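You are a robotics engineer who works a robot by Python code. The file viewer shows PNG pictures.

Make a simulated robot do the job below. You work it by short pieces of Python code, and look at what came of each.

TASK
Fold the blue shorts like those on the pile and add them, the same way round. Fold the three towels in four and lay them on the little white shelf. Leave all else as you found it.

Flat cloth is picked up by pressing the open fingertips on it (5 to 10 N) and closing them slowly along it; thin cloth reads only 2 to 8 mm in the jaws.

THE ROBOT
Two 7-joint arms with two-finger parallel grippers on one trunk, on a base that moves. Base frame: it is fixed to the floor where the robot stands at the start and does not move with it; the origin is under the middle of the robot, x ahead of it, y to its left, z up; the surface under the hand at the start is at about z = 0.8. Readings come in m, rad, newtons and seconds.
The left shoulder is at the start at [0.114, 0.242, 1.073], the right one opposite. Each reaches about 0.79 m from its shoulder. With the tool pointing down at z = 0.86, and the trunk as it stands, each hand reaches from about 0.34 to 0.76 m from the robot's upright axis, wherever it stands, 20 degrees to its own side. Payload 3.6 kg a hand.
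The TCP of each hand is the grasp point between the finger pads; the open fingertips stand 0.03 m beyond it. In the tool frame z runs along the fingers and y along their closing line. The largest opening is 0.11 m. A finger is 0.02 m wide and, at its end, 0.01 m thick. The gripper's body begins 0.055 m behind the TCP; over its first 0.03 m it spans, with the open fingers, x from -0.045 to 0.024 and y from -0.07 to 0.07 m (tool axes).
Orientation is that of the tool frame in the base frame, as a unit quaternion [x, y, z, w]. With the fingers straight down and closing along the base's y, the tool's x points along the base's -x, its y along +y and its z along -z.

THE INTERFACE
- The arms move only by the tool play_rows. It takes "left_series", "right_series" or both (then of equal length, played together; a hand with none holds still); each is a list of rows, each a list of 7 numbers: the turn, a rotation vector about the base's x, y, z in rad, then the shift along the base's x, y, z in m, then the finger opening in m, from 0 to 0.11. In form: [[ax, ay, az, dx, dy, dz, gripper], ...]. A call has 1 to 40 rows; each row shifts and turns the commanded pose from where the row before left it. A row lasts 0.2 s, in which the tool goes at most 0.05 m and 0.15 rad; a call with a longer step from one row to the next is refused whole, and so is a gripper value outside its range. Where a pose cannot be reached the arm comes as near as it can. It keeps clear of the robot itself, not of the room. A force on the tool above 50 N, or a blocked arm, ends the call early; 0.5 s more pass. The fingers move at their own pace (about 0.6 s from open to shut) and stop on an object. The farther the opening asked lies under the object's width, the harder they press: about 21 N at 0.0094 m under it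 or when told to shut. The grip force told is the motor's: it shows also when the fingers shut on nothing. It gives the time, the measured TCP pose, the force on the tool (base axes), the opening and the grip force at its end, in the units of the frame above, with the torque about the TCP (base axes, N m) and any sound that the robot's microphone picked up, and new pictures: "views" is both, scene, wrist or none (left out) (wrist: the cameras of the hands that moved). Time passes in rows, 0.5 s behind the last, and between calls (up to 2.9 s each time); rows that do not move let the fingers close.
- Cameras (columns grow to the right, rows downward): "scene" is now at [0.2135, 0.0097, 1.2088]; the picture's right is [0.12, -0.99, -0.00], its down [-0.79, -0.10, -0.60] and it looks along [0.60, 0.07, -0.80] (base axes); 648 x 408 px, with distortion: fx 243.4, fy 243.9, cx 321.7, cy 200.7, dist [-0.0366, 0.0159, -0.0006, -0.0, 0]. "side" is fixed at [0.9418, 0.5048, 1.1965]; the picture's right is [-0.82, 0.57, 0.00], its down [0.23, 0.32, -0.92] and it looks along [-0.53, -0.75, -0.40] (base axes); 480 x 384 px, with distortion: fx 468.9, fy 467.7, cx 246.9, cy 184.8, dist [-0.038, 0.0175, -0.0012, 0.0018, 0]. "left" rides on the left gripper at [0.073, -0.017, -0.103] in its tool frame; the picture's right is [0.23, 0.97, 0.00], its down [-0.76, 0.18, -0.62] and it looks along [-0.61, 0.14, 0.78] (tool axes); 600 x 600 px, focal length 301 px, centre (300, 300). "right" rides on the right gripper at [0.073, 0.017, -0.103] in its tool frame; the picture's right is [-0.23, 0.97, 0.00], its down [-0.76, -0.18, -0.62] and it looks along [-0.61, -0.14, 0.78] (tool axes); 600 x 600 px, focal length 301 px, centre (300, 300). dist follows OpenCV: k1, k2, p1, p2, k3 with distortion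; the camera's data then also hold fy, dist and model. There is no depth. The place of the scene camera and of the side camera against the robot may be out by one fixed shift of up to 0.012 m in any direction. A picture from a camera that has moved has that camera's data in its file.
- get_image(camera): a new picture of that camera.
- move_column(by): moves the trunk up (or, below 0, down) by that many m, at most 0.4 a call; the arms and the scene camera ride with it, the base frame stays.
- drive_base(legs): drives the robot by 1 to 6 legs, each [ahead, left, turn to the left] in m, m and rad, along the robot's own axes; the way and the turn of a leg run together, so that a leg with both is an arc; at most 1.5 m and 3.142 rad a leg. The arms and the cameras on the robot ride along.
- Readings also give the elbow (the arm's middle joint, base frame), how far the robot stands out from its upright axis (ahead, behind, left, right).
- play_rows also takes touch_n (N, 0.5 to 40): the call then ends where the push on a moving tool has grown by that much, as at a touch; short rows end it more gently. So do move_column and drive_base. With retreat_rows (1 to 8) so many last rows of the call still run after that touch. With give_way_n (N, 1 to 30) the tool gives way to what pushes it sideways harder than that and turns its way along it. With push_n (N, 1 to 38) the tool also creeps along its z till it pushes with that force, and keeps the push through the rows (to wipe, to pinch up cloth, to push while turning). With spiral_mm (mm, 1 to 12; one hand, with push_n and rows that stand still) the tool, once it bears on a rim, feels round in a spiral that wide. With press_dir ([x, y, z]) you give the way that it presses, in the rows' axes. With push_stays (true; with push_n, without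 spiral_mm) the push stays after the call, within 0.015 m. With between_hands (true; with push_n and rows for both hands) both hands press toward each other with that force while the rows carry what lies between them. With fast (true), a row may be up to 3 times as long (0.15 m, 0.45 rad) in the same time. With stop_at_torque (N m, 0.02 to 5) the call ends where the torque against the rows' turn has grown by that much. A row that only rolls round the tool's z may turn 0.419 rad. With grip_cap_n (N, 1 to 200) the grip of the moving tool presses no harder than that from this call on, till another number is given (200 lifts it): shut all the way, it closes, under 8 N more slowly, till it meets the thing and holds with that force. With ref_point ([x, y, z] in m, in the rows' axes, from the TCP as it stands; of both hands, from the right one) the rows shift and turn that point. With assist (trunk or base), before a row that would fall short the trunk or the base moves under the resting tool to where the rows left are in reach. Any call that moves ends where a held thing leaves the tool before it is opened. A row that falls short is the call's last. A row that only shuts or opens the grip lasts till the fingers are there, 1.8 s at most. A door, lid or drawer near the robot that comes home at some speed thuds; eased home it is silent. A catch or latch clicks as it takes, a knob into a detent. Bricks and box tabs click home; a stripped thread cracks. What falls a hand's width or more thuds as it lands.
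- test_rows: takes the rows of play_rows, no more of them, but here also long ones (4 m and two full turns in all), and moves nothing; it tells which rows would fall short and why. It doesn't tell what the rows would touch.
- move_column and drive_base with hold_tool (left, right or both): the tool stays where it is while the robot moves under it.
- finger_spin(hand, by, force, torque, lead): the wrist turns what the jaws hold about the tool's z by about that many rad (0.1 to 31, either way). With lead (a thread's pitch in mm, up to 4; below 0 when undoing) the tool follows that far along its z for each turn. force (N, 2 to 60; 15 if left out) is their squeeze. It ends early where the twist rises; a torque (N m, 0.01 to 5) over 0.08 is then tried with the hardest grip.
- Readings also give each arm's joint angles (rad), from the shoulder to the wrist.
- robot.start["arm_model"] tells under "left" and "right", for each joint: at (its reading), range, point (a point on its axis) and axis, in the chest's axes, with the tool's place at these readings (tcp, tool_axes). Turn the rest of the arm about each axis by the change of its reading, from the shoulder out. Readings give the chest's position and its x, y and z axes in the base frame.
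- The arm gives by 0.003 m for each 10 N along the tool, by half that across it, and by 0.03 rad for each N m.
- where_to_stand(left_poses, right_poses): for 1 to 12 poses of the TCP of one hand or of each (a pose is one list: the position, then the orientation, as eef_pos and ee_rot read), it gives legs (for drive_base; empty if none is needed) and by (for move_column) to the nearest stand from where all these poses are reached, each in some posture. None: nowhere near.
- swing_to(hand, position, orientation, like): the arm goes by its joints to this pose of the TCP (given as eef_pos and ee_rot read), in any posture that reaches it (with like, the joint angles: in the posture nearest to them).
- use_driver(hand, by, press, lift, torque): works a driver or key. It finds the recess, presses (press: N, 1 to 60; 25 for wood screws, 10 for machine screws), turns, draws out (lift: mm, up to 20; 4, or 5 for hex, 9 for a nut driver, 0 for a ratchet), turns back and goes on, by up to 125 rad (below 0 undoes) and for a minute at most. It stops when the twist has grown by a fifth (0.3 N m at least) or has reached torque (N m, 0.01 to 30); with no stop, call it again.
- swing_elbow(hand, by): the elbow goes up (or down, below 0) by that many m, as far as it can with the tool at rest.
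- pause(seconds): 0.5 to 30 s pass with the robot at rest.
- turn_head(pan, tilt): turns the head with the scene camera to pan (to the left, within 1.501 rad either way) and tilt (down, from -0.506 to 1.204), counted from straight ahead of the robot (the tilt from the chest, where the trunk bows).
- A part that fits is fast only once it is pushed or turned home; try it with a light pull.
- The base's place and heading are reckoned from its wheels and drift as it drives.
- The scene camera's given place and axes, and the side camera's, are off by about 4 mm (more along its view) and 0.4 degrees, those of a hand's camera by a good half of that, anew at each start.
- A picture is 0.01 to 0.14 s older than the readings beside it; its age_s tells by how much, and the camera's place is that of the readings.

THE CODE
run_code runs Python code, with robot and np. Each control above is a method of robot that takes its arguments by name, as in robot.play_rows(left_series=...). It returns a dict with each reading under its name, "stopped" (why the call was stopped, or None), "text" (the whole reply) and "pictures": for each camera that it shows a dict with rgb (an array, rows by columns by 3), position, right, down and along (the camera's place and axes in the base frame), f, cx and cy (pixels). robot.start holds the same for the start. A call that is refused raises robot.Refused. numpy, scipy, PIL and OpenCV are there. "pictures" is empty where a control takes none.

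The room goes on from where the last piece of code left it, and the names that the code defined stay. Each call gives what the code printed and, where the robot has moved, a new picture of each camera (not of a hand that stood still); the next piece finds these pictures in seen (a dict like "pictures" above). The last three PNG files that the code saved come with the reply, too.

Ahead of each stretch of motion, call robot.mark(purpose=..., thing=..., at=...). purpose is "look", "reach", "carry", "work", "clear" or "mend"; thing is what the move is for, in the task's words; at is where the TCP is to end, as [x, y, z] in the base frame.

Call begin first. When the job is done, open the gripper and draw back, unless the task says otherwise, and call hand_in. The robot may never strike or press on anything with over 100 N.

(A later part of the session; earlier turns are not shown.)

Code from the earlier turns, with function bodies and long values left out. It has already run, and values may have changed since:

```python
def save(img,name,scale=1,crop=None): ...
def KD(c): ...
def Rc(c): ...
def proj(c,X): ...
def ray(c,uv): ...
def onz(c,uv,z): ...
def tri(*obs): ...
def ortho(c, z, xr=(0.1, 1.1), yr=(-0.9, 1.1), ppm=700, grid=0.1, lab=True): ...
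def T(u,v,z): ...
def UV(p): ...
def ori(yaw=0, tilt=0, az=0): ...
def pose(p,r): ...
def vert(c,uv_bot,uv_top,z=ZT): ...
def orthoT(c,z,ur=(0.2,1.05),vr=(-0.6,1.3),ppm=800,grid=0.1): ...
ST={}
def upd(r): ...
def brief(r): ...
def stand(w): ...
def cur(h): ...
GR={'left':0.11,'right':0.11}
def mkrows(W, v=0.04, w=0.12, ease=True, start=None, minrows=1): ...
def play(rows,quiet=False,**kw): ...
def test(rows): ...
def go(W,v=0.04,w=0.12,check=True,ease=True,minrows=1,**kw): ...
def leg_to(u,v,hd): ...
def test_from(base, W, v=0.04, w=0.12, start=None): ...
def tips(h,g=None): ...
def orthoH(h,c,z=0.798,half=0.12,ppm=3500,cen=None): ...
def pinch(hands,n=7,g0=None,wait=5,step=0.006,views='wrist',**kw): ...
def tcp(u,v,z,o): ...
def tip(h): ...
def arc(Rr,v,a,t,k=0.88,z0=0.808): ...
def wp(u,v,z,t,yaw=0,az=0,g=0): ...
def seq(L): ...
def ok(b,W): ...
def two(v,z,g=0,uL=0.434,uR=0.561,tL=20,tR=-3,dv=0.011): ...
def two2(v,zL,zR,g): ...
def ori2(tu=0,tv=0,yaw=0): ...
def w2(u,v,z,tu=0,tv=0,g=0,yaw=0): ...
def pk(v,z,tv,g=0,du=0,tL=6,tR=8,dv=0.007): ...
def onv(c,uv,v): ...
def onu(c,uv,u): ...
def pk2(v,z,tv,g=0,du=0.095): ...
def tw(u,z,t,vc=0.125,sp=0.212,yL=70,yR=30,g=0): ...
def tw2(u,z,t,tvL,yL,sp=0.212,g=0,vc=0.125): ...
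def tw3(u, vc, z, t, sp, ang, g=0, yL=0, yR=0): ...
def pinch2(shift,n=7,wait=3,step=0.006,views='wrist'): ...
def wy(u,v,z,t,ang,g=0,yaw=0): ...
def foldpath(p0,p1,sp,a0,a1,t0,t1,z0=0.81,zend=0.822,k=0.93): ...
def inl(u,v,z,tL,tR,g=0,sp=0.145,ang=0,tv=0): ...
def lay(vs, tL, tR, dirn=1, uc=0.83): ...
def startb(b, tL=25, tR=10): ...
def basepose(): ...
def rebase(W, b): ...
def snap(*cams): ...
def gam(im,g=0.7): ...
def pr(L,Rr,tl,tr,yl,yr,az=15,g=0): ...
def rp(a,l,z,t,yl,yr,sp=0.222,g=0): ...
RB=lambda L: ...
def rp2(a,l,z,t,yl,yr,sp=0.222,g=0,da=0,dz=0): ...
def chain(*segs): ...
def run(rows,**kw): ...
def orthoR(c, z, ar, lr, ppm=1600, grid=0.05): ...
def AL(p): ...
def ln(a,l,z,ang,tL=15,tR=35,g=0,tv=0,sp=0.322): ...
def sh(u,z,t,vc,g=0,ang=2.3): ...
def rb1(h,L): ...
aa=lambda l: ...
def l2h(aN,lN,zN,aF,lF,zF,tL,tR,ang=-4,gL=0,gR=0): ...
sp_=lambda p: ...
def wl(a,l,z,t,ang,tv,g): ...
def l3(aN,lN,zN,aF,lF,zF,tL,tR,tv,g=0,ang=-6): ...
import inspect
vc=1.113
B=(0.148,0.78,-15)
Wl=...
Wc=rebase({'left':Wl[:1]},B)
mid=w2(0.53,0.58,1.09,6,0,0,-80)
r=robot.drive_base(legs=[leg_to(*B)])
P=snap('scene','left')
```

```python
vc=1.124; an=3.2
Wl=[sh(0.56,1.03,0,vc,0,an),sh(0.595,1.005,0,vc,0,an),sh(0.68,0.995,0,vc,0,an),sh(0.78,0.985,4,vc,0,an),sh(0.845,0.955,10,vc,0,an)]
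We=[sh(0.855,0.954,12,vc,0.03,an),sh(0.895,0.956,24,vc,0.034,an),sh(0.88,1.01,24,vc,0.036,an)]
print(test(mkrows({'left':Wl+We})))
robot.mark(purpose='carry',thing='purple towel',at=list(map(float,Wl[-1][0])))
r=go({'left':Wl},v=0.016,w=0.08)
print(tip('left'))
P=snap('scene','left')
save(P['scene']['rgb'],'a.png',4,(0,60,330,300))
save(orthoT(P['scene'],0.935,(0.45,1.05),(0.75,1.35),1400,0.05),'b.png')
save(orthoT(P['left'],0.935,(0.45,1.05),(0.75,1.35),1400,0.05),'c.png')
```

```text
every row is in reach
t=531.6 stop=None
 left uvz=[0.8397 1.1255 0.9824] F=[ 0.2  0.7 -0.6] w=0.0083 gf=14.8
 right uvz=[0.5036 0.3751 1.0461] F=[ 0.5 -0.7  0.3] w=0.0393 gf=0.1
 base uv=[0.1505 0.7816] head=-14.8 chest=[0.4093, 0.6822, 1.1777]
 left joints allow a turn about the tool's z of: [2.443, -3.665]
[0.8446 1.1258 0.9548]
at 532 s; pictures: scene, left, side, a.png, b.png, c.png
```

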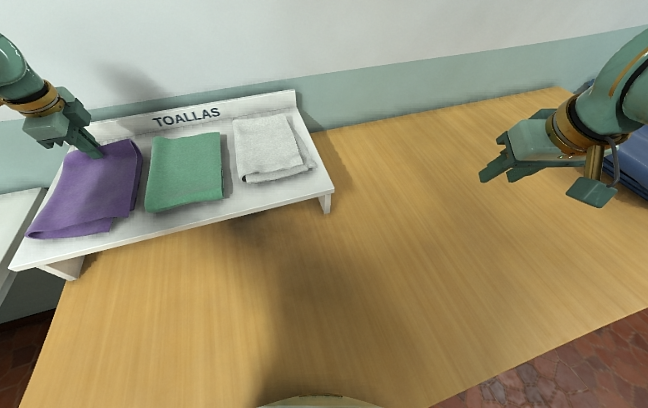

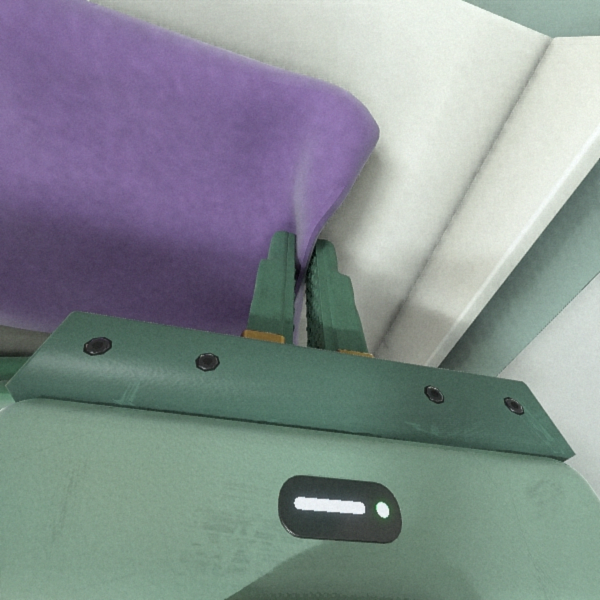

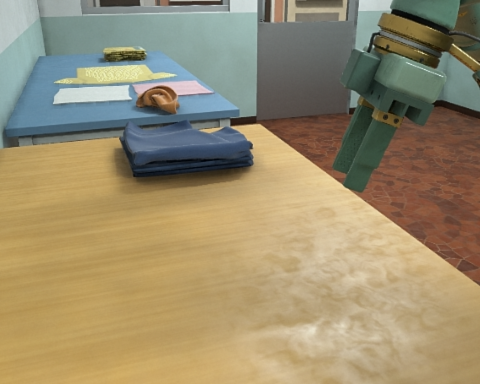

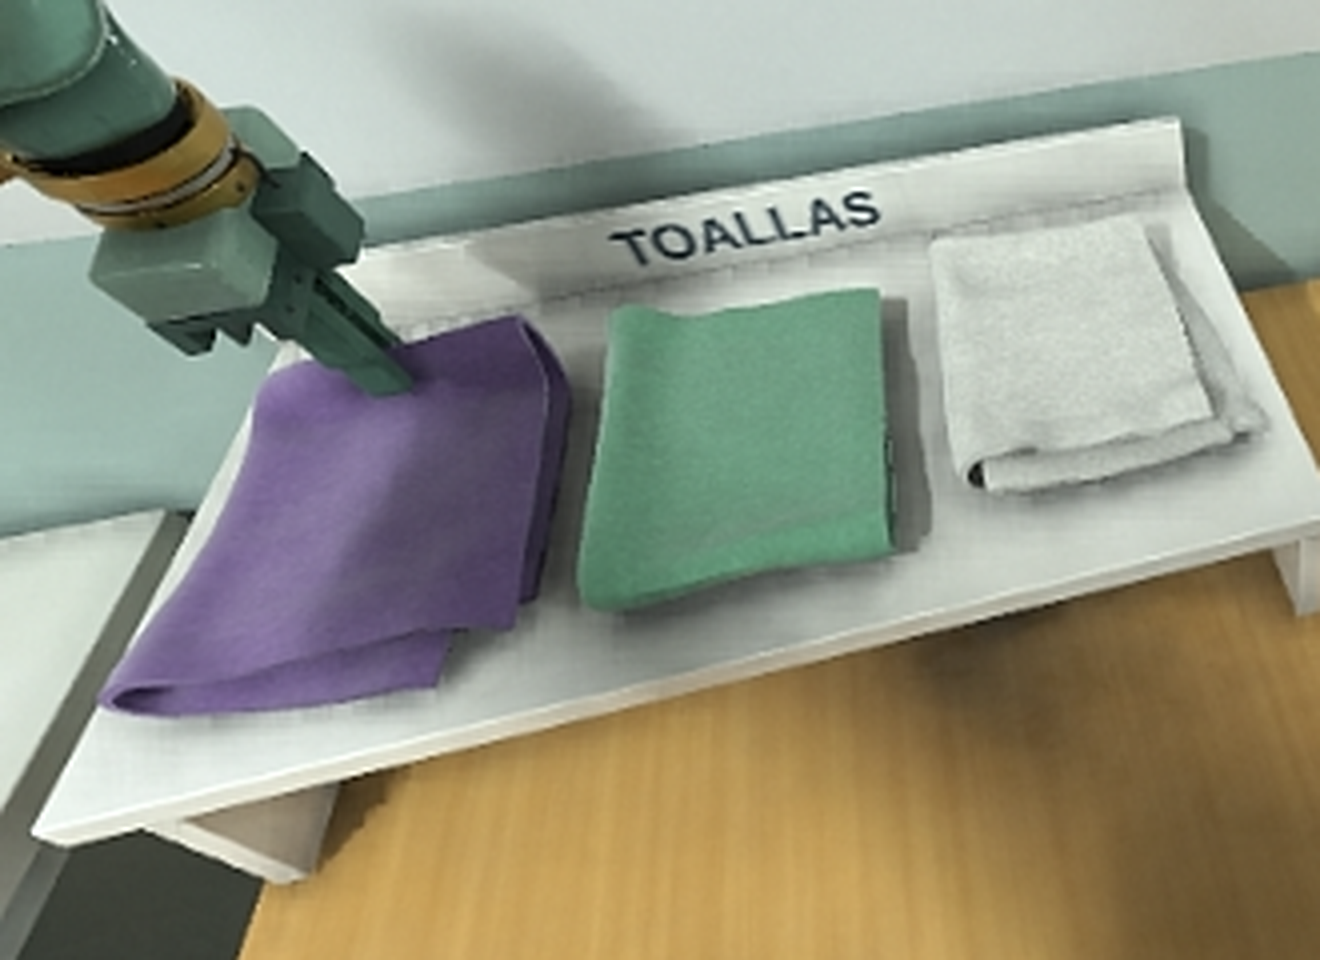

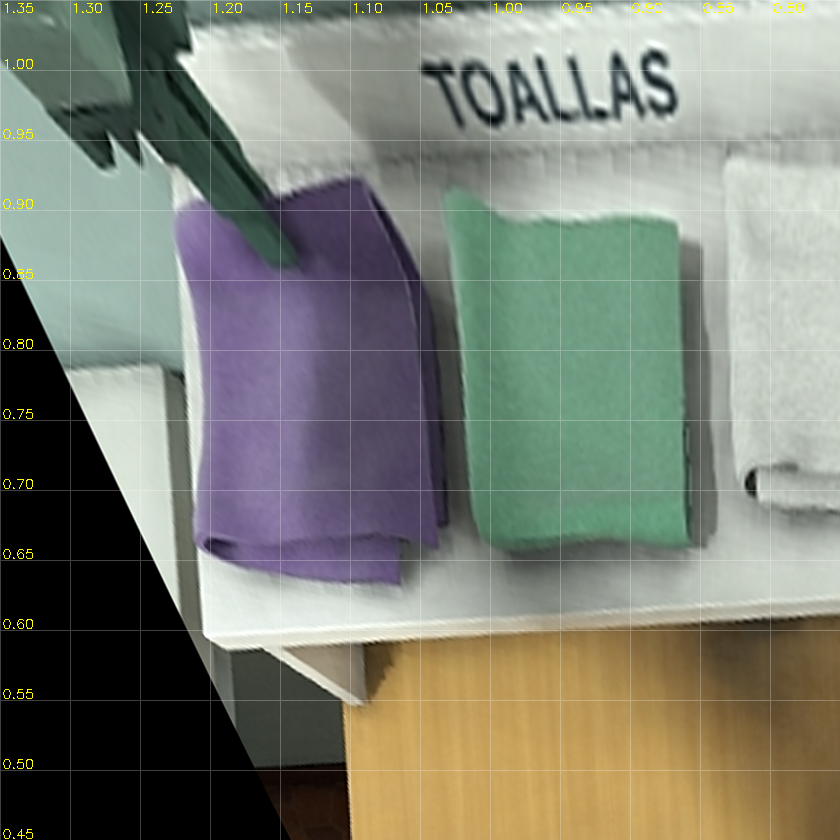

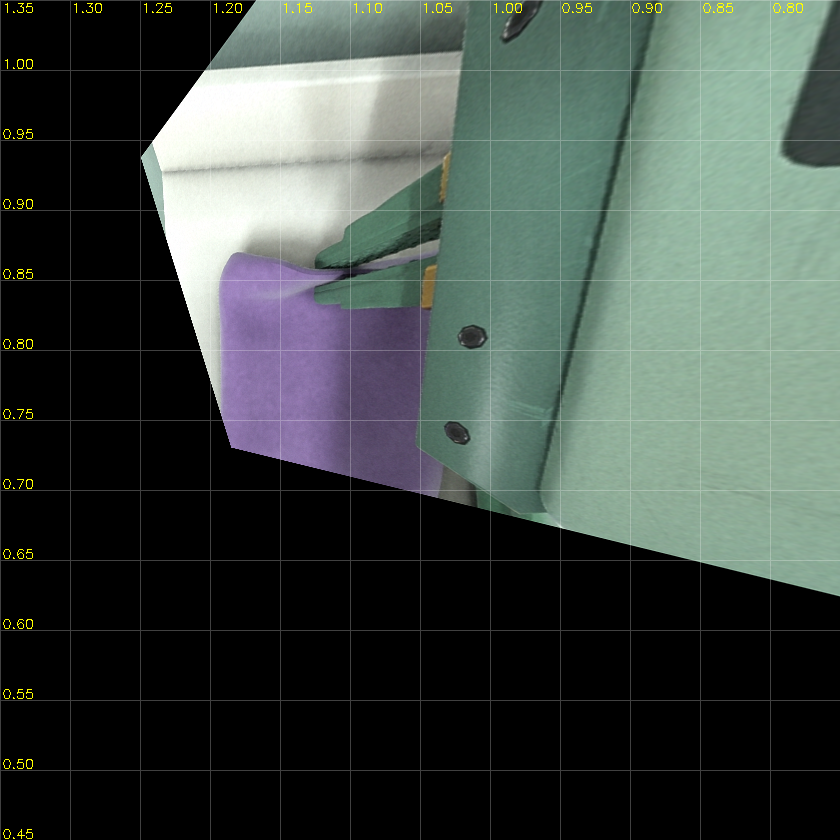

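```python
vc=1.122
W1=[sh(0.862,0.953,12,vc,0,an)]
We=[sh(0.869,0.954,13,vc,0.03,an)]
We2=[sh(0.902,0.957,24,vc,0.034,an),sh(0.885,1.02,22,vc,0.036,an)]
rows=chain(({'left':W1},dict(v=0.012,w=0.06)),({'left':We},dict(v=0.012,w=0.06,minrows=3)),({'left':We2},dict(v=0.014,w=0.07)))
print(len(rows['left']))
robot.mark(purpose='clear',thing='purple towel',at=list(map(float,We2[-1][0])))
r=run(rows)
print(tip('left'))
P=snap('scene','left')
save(P['scene']['rgb'],'a.png',4,(0,60,330,300))
save(orthoT(P['scene'],0.935,(0.45,1.05),(0.75,1.35),1400,0.05),'b.png')
save(orthoT(P['left'],0.935,(0.45,1.05),(0.75,1.35),1400,0.05),'c.png')
```

```text
14
t=534.8 stop=None
 left uvz=[0.875  1.1263 1.0463] F=[ 0.3  0.6 -0.5] w=0.0350 gf=0.1
 right uvz=[0.5037 0.3752 1.046 ] F=[ 0.5 -0.4  0. ] w=0.0393 gf=0.1
 base uv=[0.1505 0.7816] head=-14.8 chest=[0.4094, 0.6822, 1.1777]
 left joints allow a turn about the tool's z of: [2.269, -3.665]
[0.8855 1.1268 1.0203]
at 535 s; pictures: scene, left, side, a.png, b.png, c.png
```

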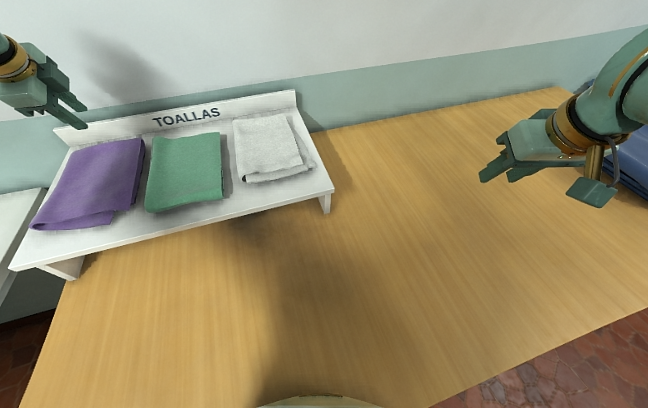

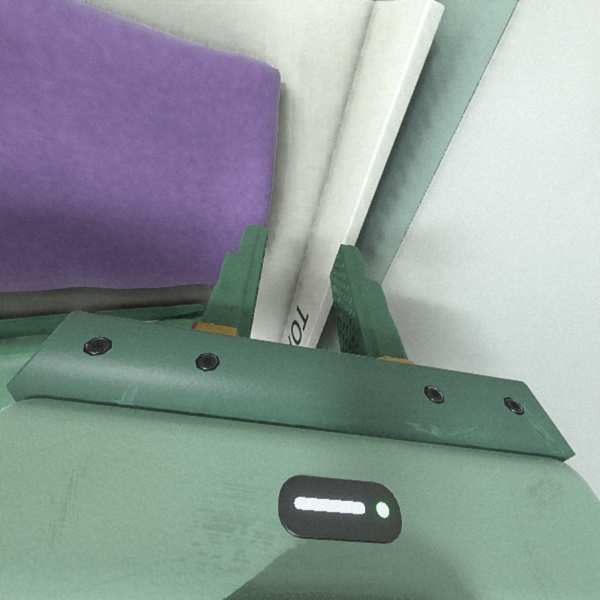

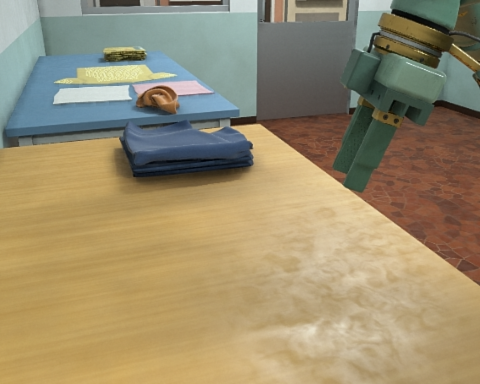

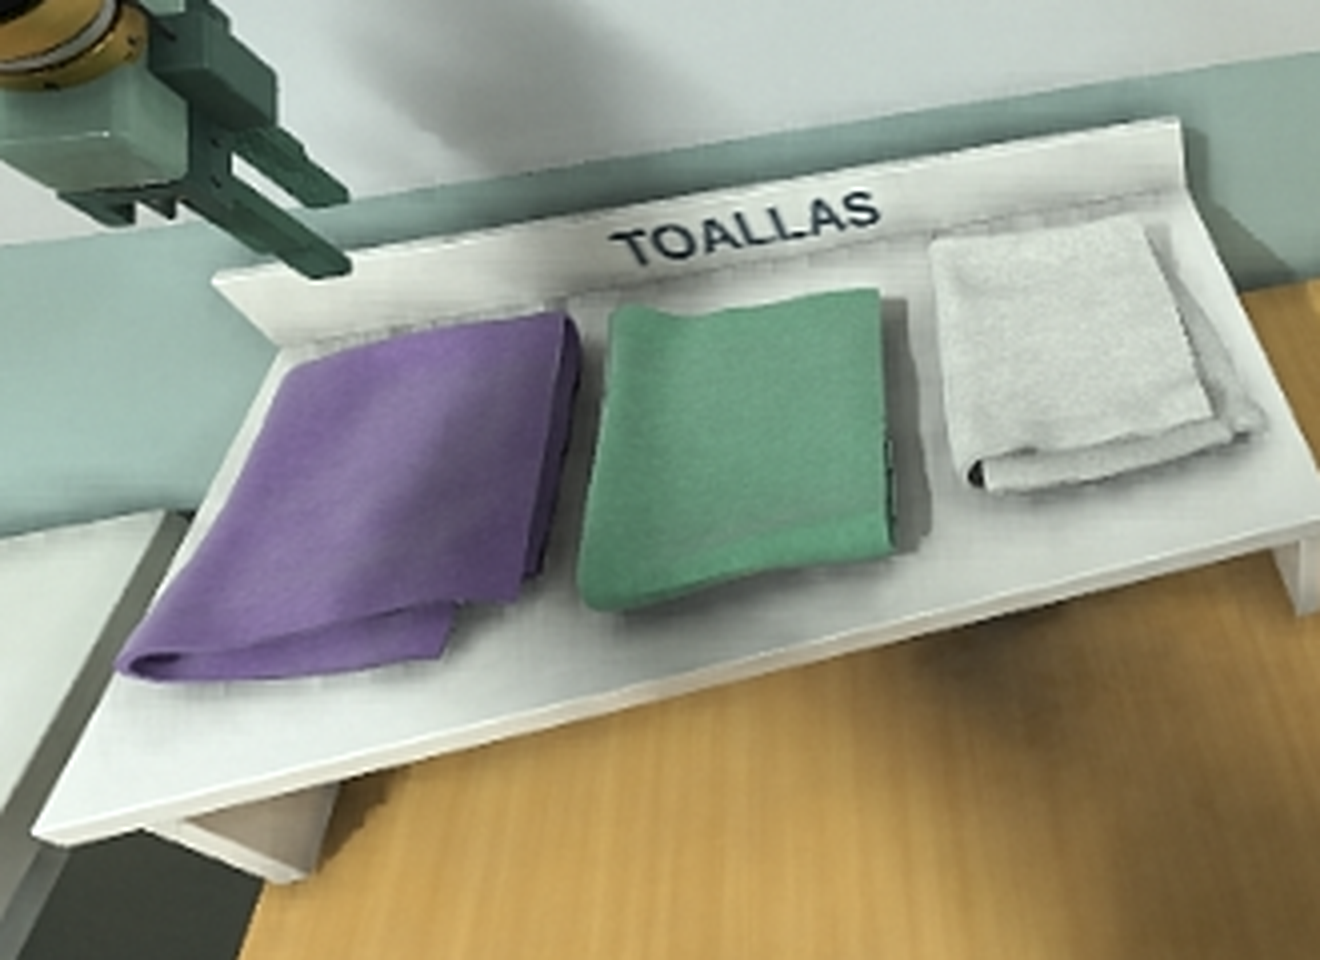

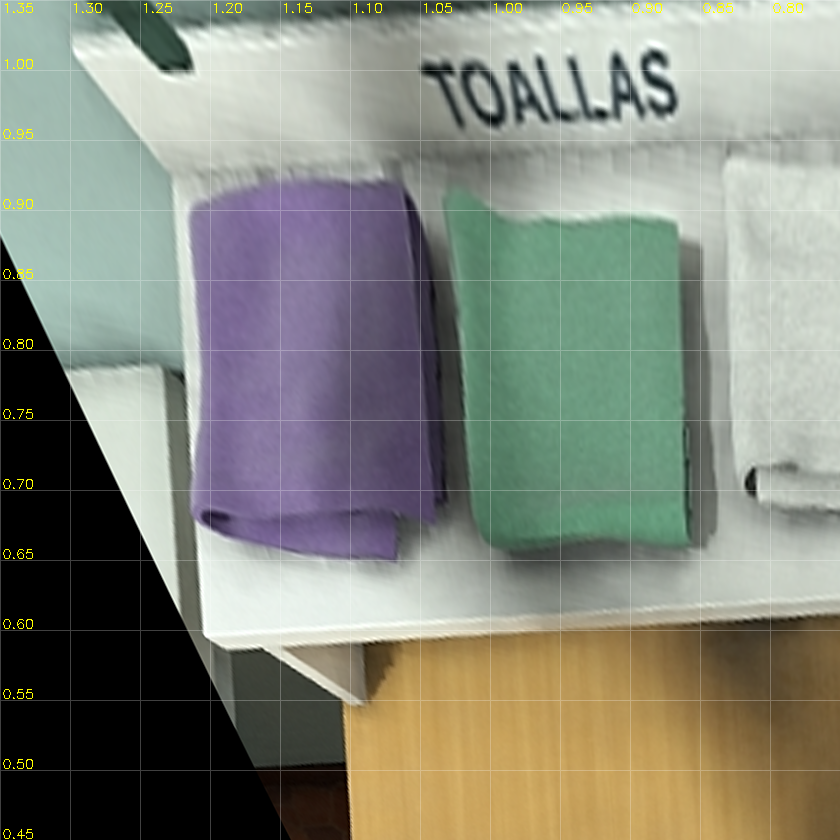

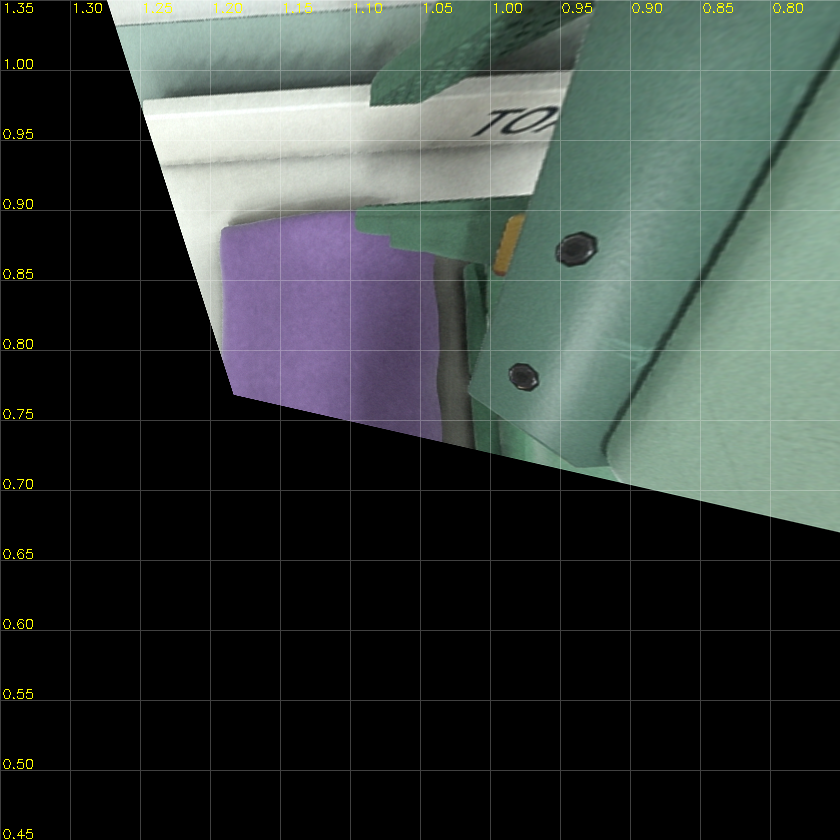

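```python
Wb=[sh(0.78,1.055,18,1.10,0.04,an),sh(0.60,1.06,16,1.06,0.05,an)]
robot.mark(purpose='clear',thing='purple towel',at=list(map(float,Wb[-1][0])))
r=go({'left':Wb},v=0.035,w=0.1)
print(tip('left'))
P=snap('scene','left')
save(P['left']['rgb'],'a.png',2)
save(orthoT(P['scene'],0.935,(0.55,1.0),(0.9,1.3),2000,0.05),'b.png')
save(orthoT(P['left'],0.935,(0.55,1.0),(0.9,1.3),2000,0.05),'c.png')
```

```text
t=537.4 stop=None
 left uvz=[0.5921 1.0474 1.0861] F=[ 0.1  0.5 -0.5] w=0.0490 gf=0.0
 right uvz=[0.5035 0.3753 1.0461] F=[ 0.5 -0.7  0. ] w=0.0393 gf=0.1
 base uv=[0.1505 0.7816] head=-14.8 chest=[0.409, 0.6826, 1.1787]
 left joints allow a turn about the tool's z of: [3.316, -2.618]
[0.6    1.0479 1.0592]
at 537 s; pictures: scene, left, side, a.png, b.png, c.png
```

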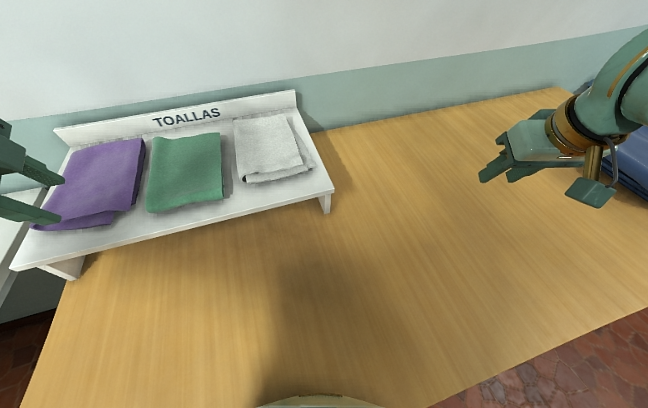

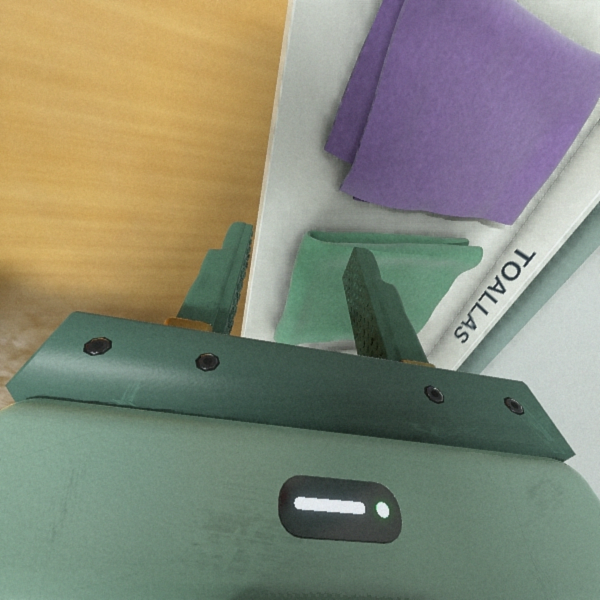

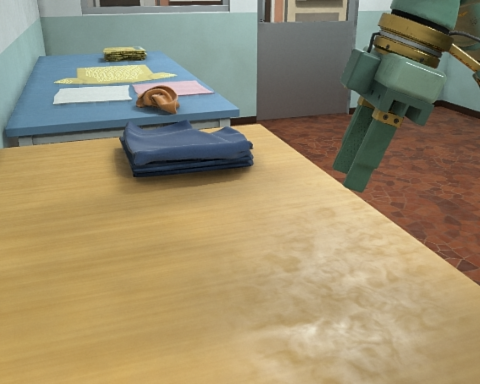

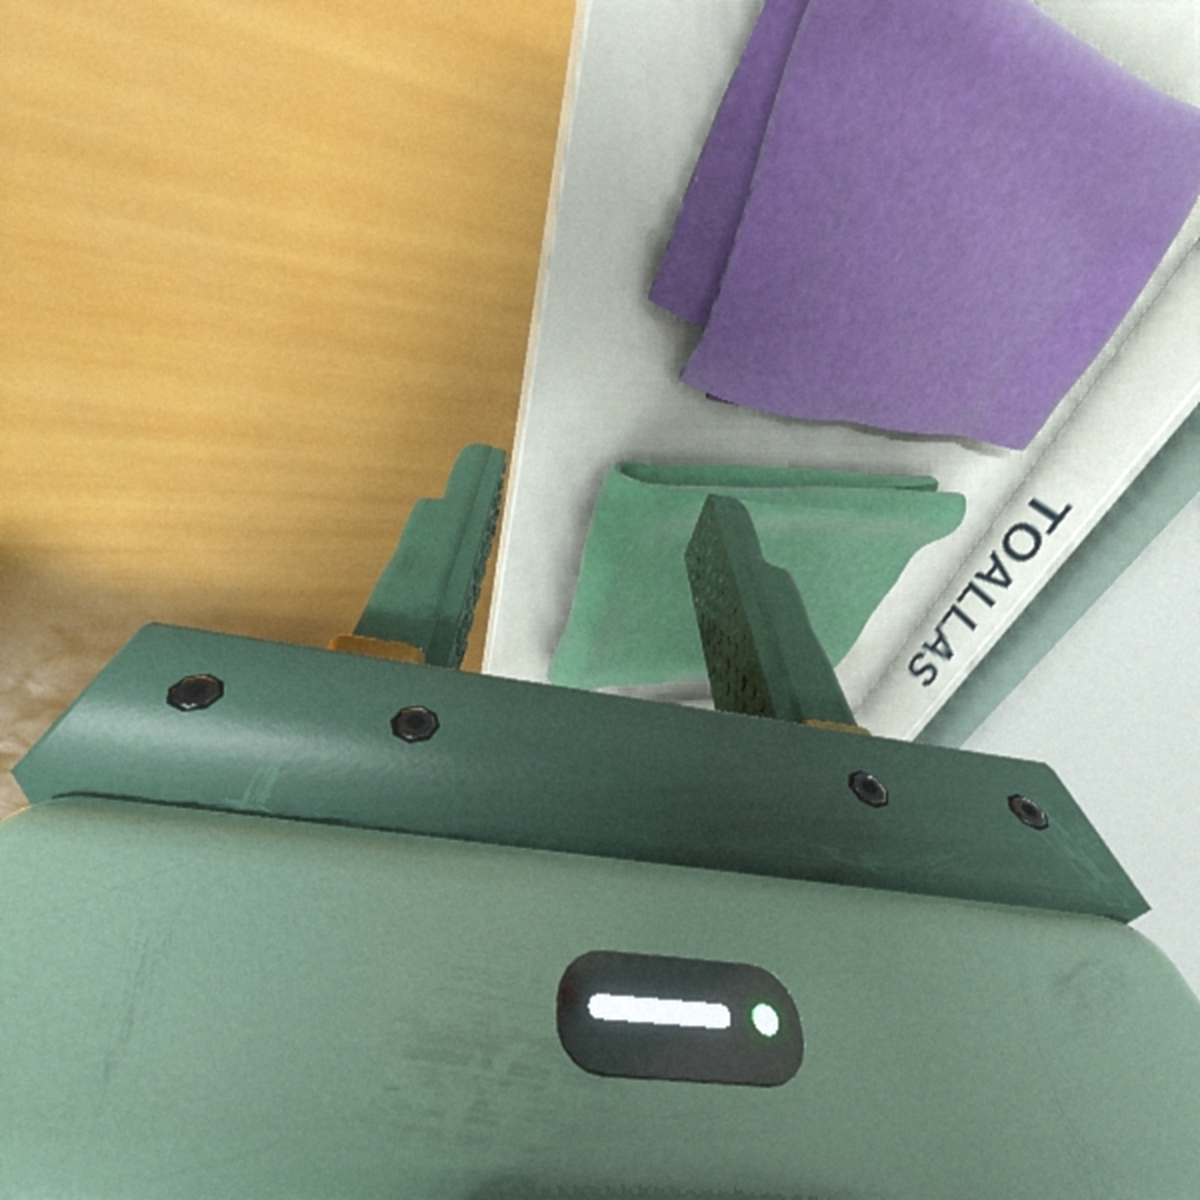

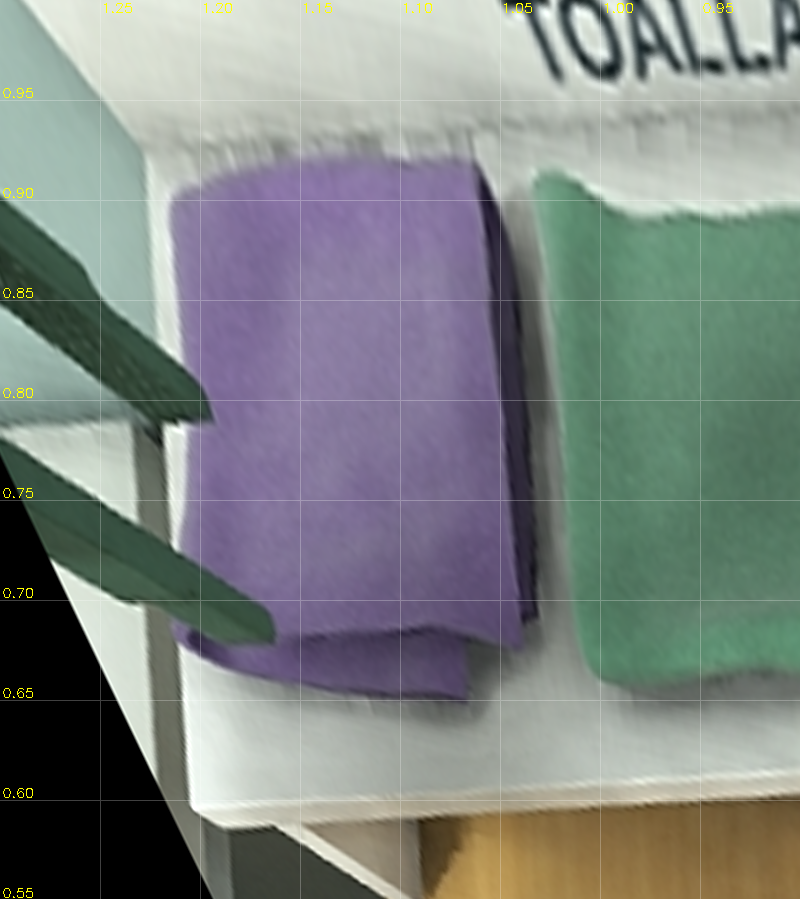

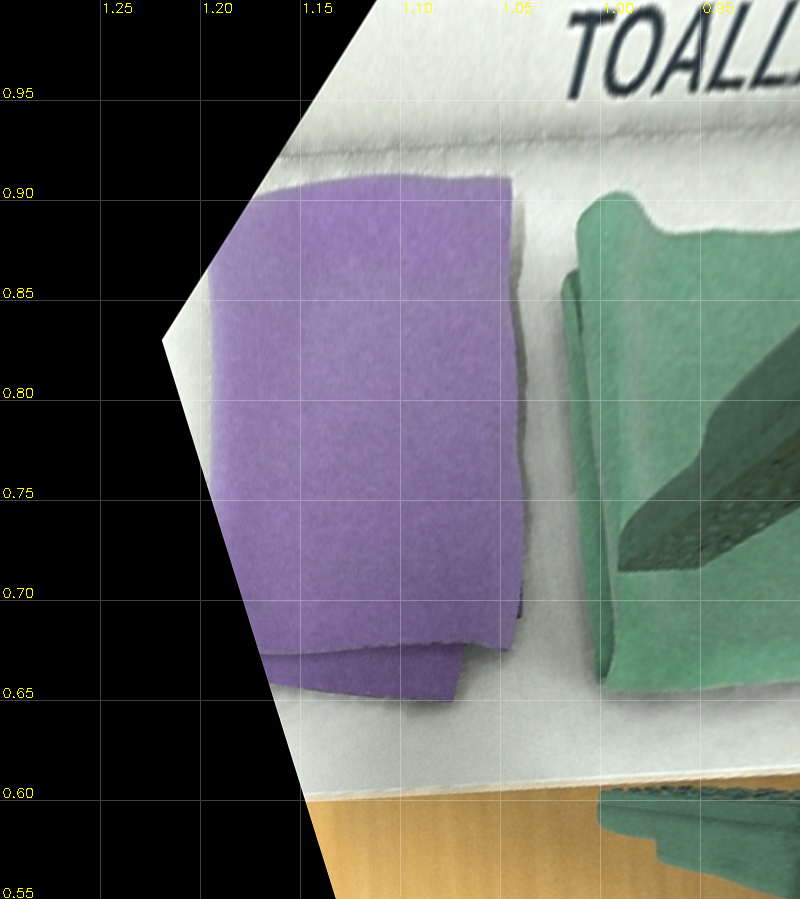

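```python
def avg(c,n=6):
    L=[robot.get_image(camera=c)['pictures'][c] for _ in range(n)]
    d=dict(L[-1]); d['rgb']=np.mean([l['rgb'].astype(float) for l in L],0); return d
S=avg('scene'); D=avg('side')
save(S['rgb'],'a.png',4,(0,70,350,290))
save(D['rgb'],'b.png',6,(90,95,290,205))
save(orthoT(S,0.94,(0.55,1.02),(0.58,1.3),1600,0.05),'c.png')
# heights of the purple towel's corners
Lp=P['left']
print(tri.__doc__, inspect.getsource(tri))
```

```text
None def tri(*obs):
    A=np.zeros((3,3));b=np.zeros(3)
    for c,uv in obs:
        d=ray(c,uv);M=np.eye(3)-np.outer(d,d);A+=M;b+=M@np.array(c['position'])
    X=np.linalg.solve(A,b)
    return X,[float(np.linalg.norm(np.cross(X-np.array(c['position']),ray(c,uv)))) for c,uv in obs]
at 537 s; pictures: a.png, b.png, c.png
```

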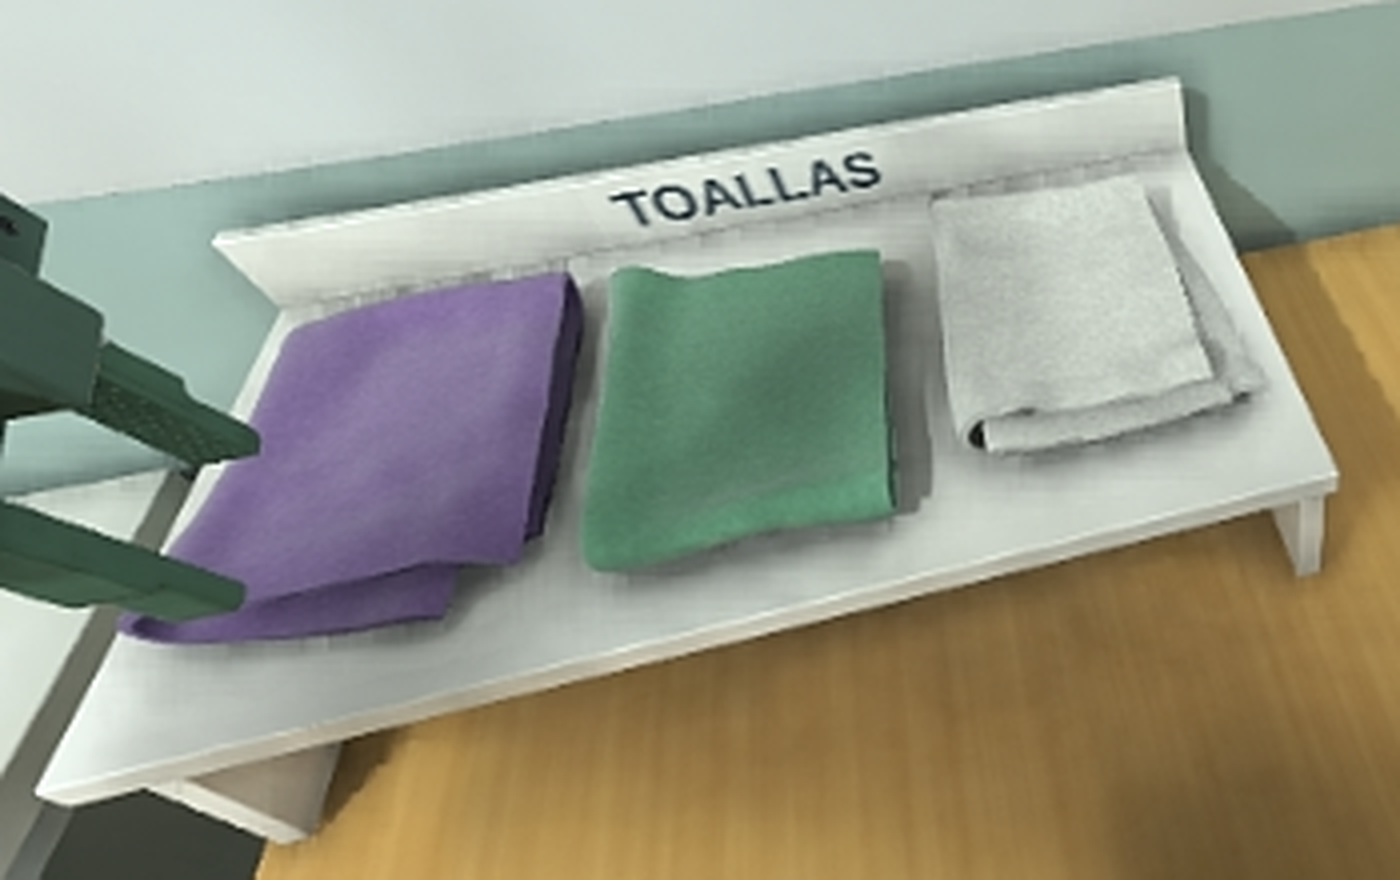

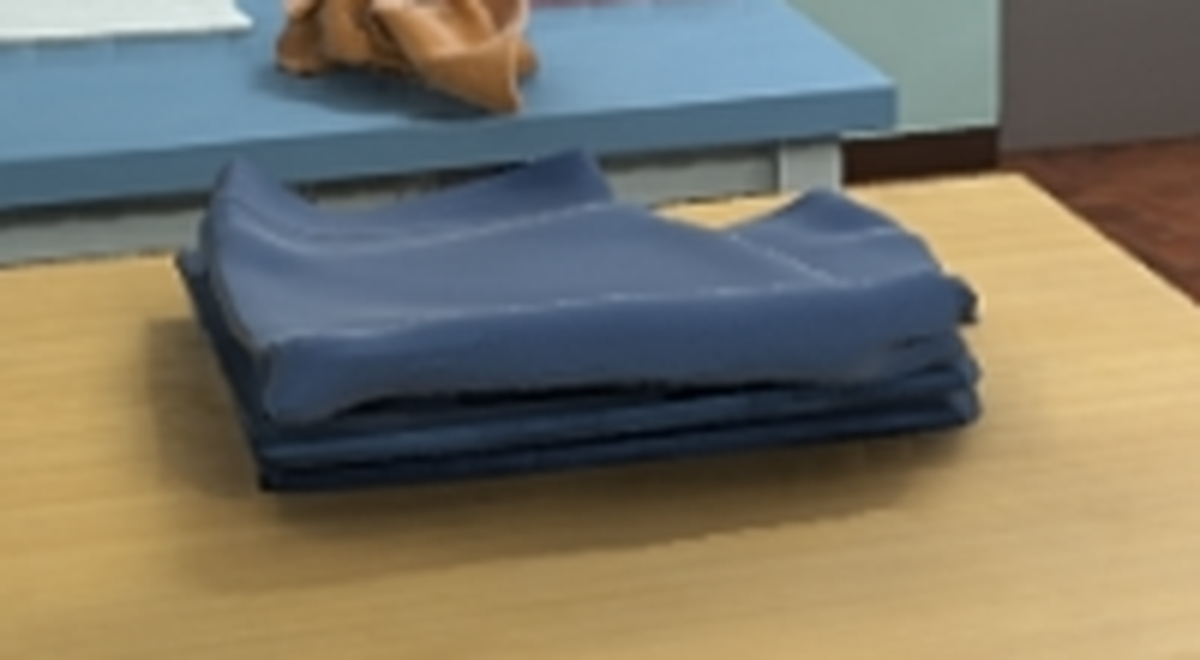

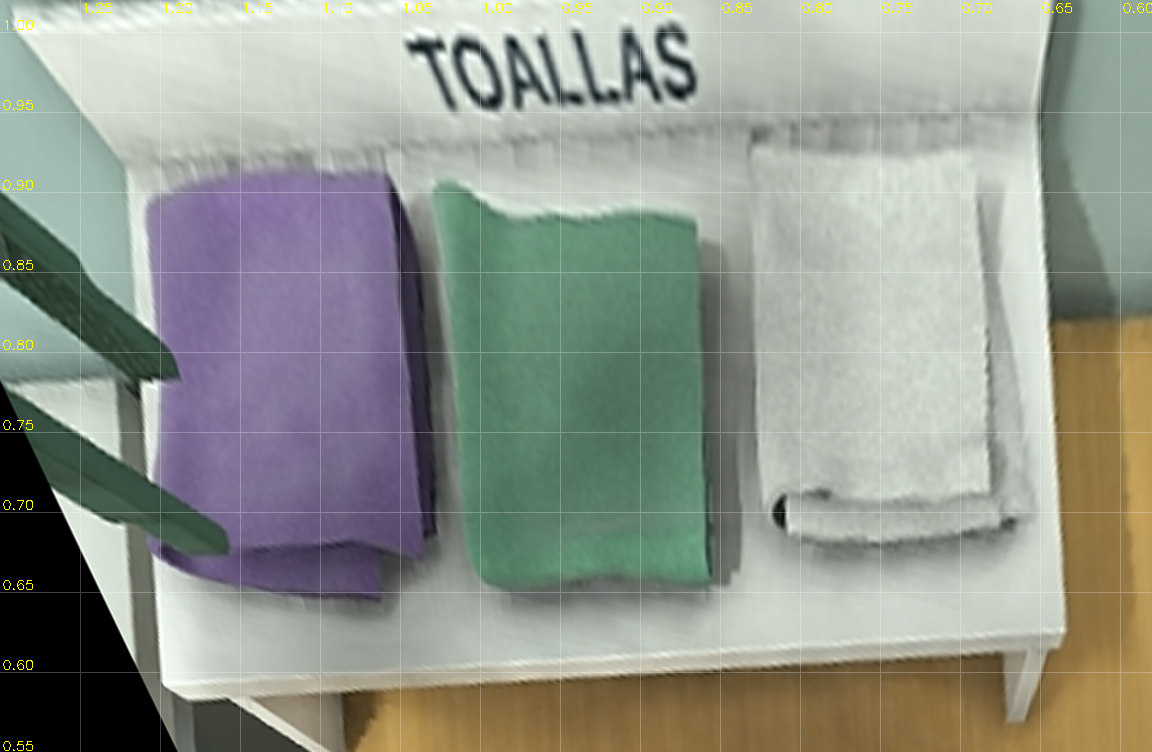

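```python
Wb=[sh(0.48,1.08,10,1.06,0.06,an)]
robot.mark(purpose='clear',thing='purple towel',at=list(map(float,Wb[-1][0])))
r=go({'left':Wb},v=0.035,w=0.1)
print(tip('left'),tip('right'))
S=avg('scene',3); save(S['rgb'],'a.png',2)
```

```text
NOT MOVED: left hand would fall short: row 3, 4, 5 (row 3: joint 4 at its end (1 is at the shoulder); short by 0.021 m and 0.017 rad; the last pose is in reach with the trunk moved by -0.1 m; with assist the robot looks for a place from which the rows are in reach)
Traceback (most recent call last):
  File "code169", line 3, in <module>
    r=go({'left':Wb},v=0.035,w=0.1)
  File "code9", line 62, in go
    if 'every row is in reach' not in t: print('NOT MOVED:',t); raise RuntimeError('reach')
                                                                ^^^^^^^^^^^^^^^^^^^^^^^^^^^
RuntimeError: reach
at 537 s; pictures: scene, side
```

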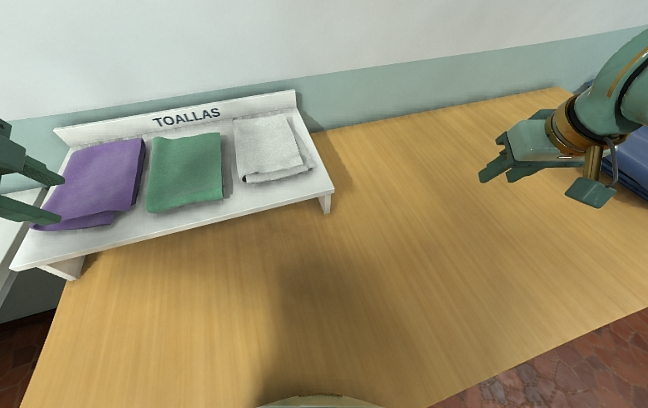

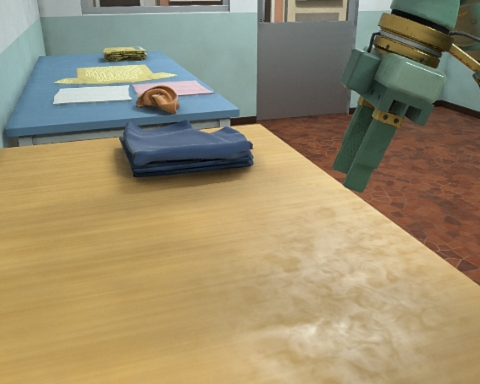

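```python
best=None
for c in [(0.51,1.11,0,1.08),(0.52,1.11,0,1.10),(0.53,1.12,0,1.10),(0.54,1.12,4,1.10)]:
    Wb=[sh(c[0],c[1],c[2],c[3],0.06,an)]
    t=test(mkrows({'left':Wb},0.035,0.1)); print(c,t[:80])
    if 'every row is in reach' in t: best=Wb; break
if best:
    robot.mark(purpose='clear',thing='purple towel',at=list(map(float,best[-1][0])))
    r=go({'left':best},v=0.035,w=0.1)
    print(tip('left'),tip('right'))
    S=avg('scene',3); save(S['rgb'],'a.png',2)
```

```text
(0.51, 1.11, 0, 1.08) left hand would fall short: row 3, 4 (row 3: joint 5 at its end (1 is at the sho
(0.52, 1.11, 0, 1.1) every row is in reach
t=540.7 stop=None
 left uvz=[0.5192 1.0844 1.1383] F=[ 0.3  0.7 -0.5] w=0.0601 gf=0.0
 right uvz=[0.5035 0.3753 1.0462] F=[ 1.  -0.6  0.1] w=0.0393 gf=0.0
 base uv=[0.1505 0.7816] head=-14.8 chest=[0.4092, 0.6826, 1.1782]
 left joints allow a turn about the tool's z of: [3.142, -3.665]
[0.519  1.0843 1.1103] [0.513  0.3732 1.0199]
at 541 s; pictures: scene, left, side, a.png
```

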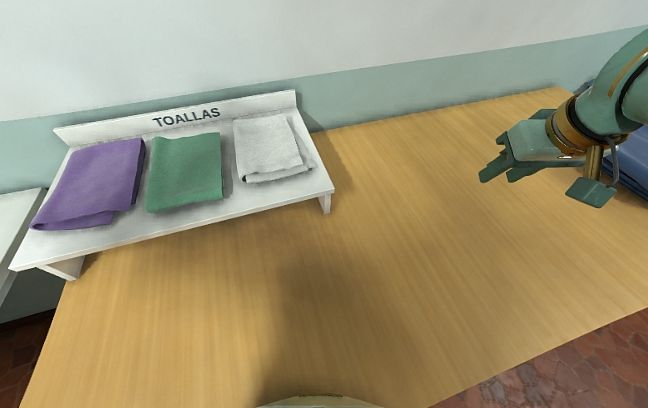

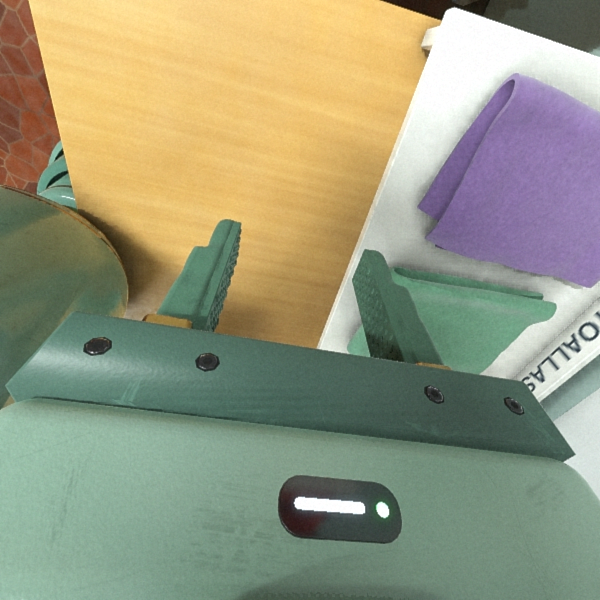

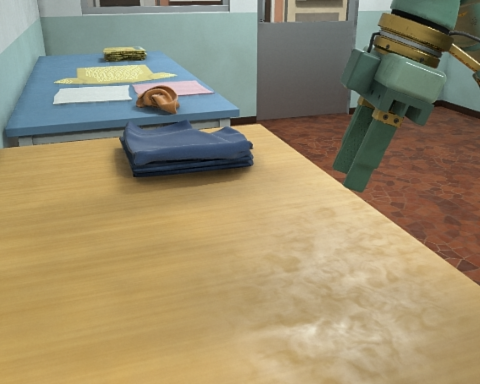

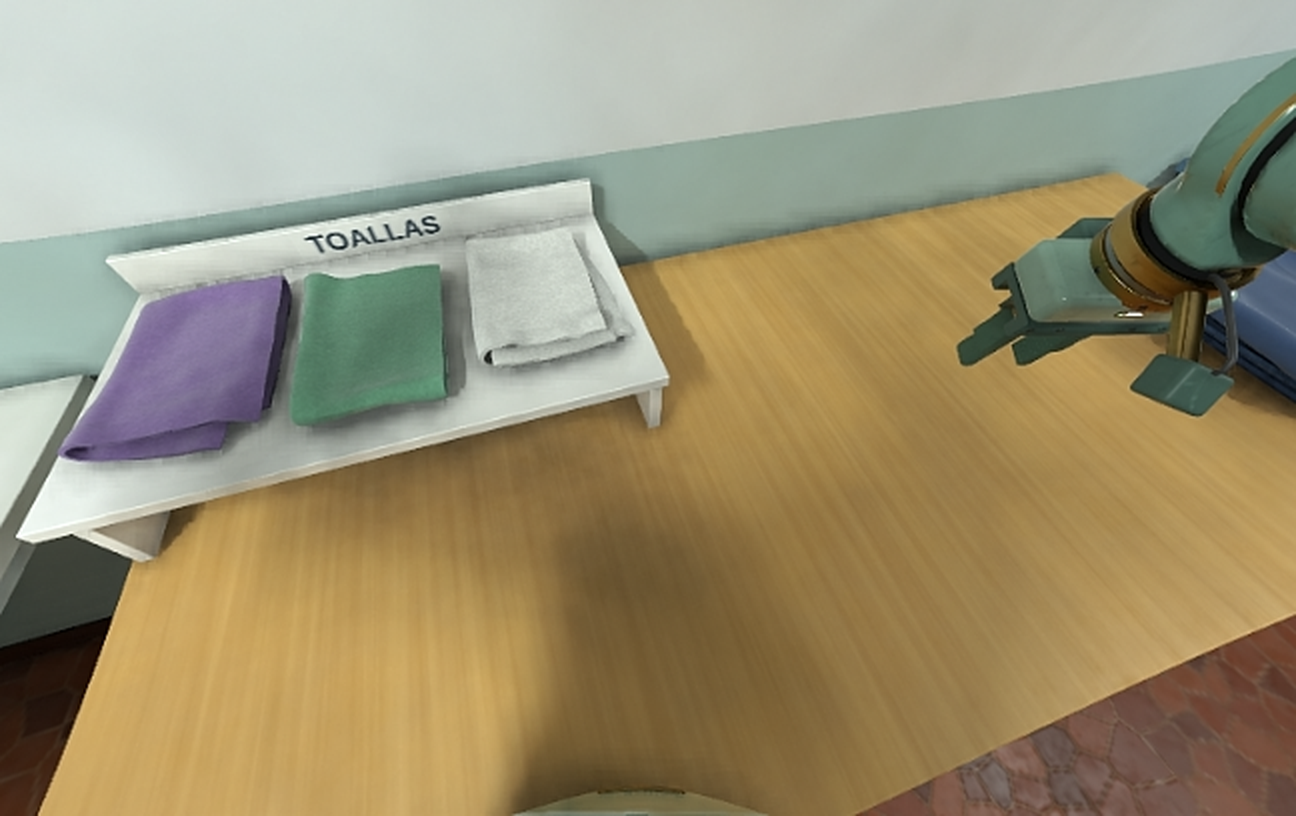

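Request:
hand_in()

```text
Handed in.
```

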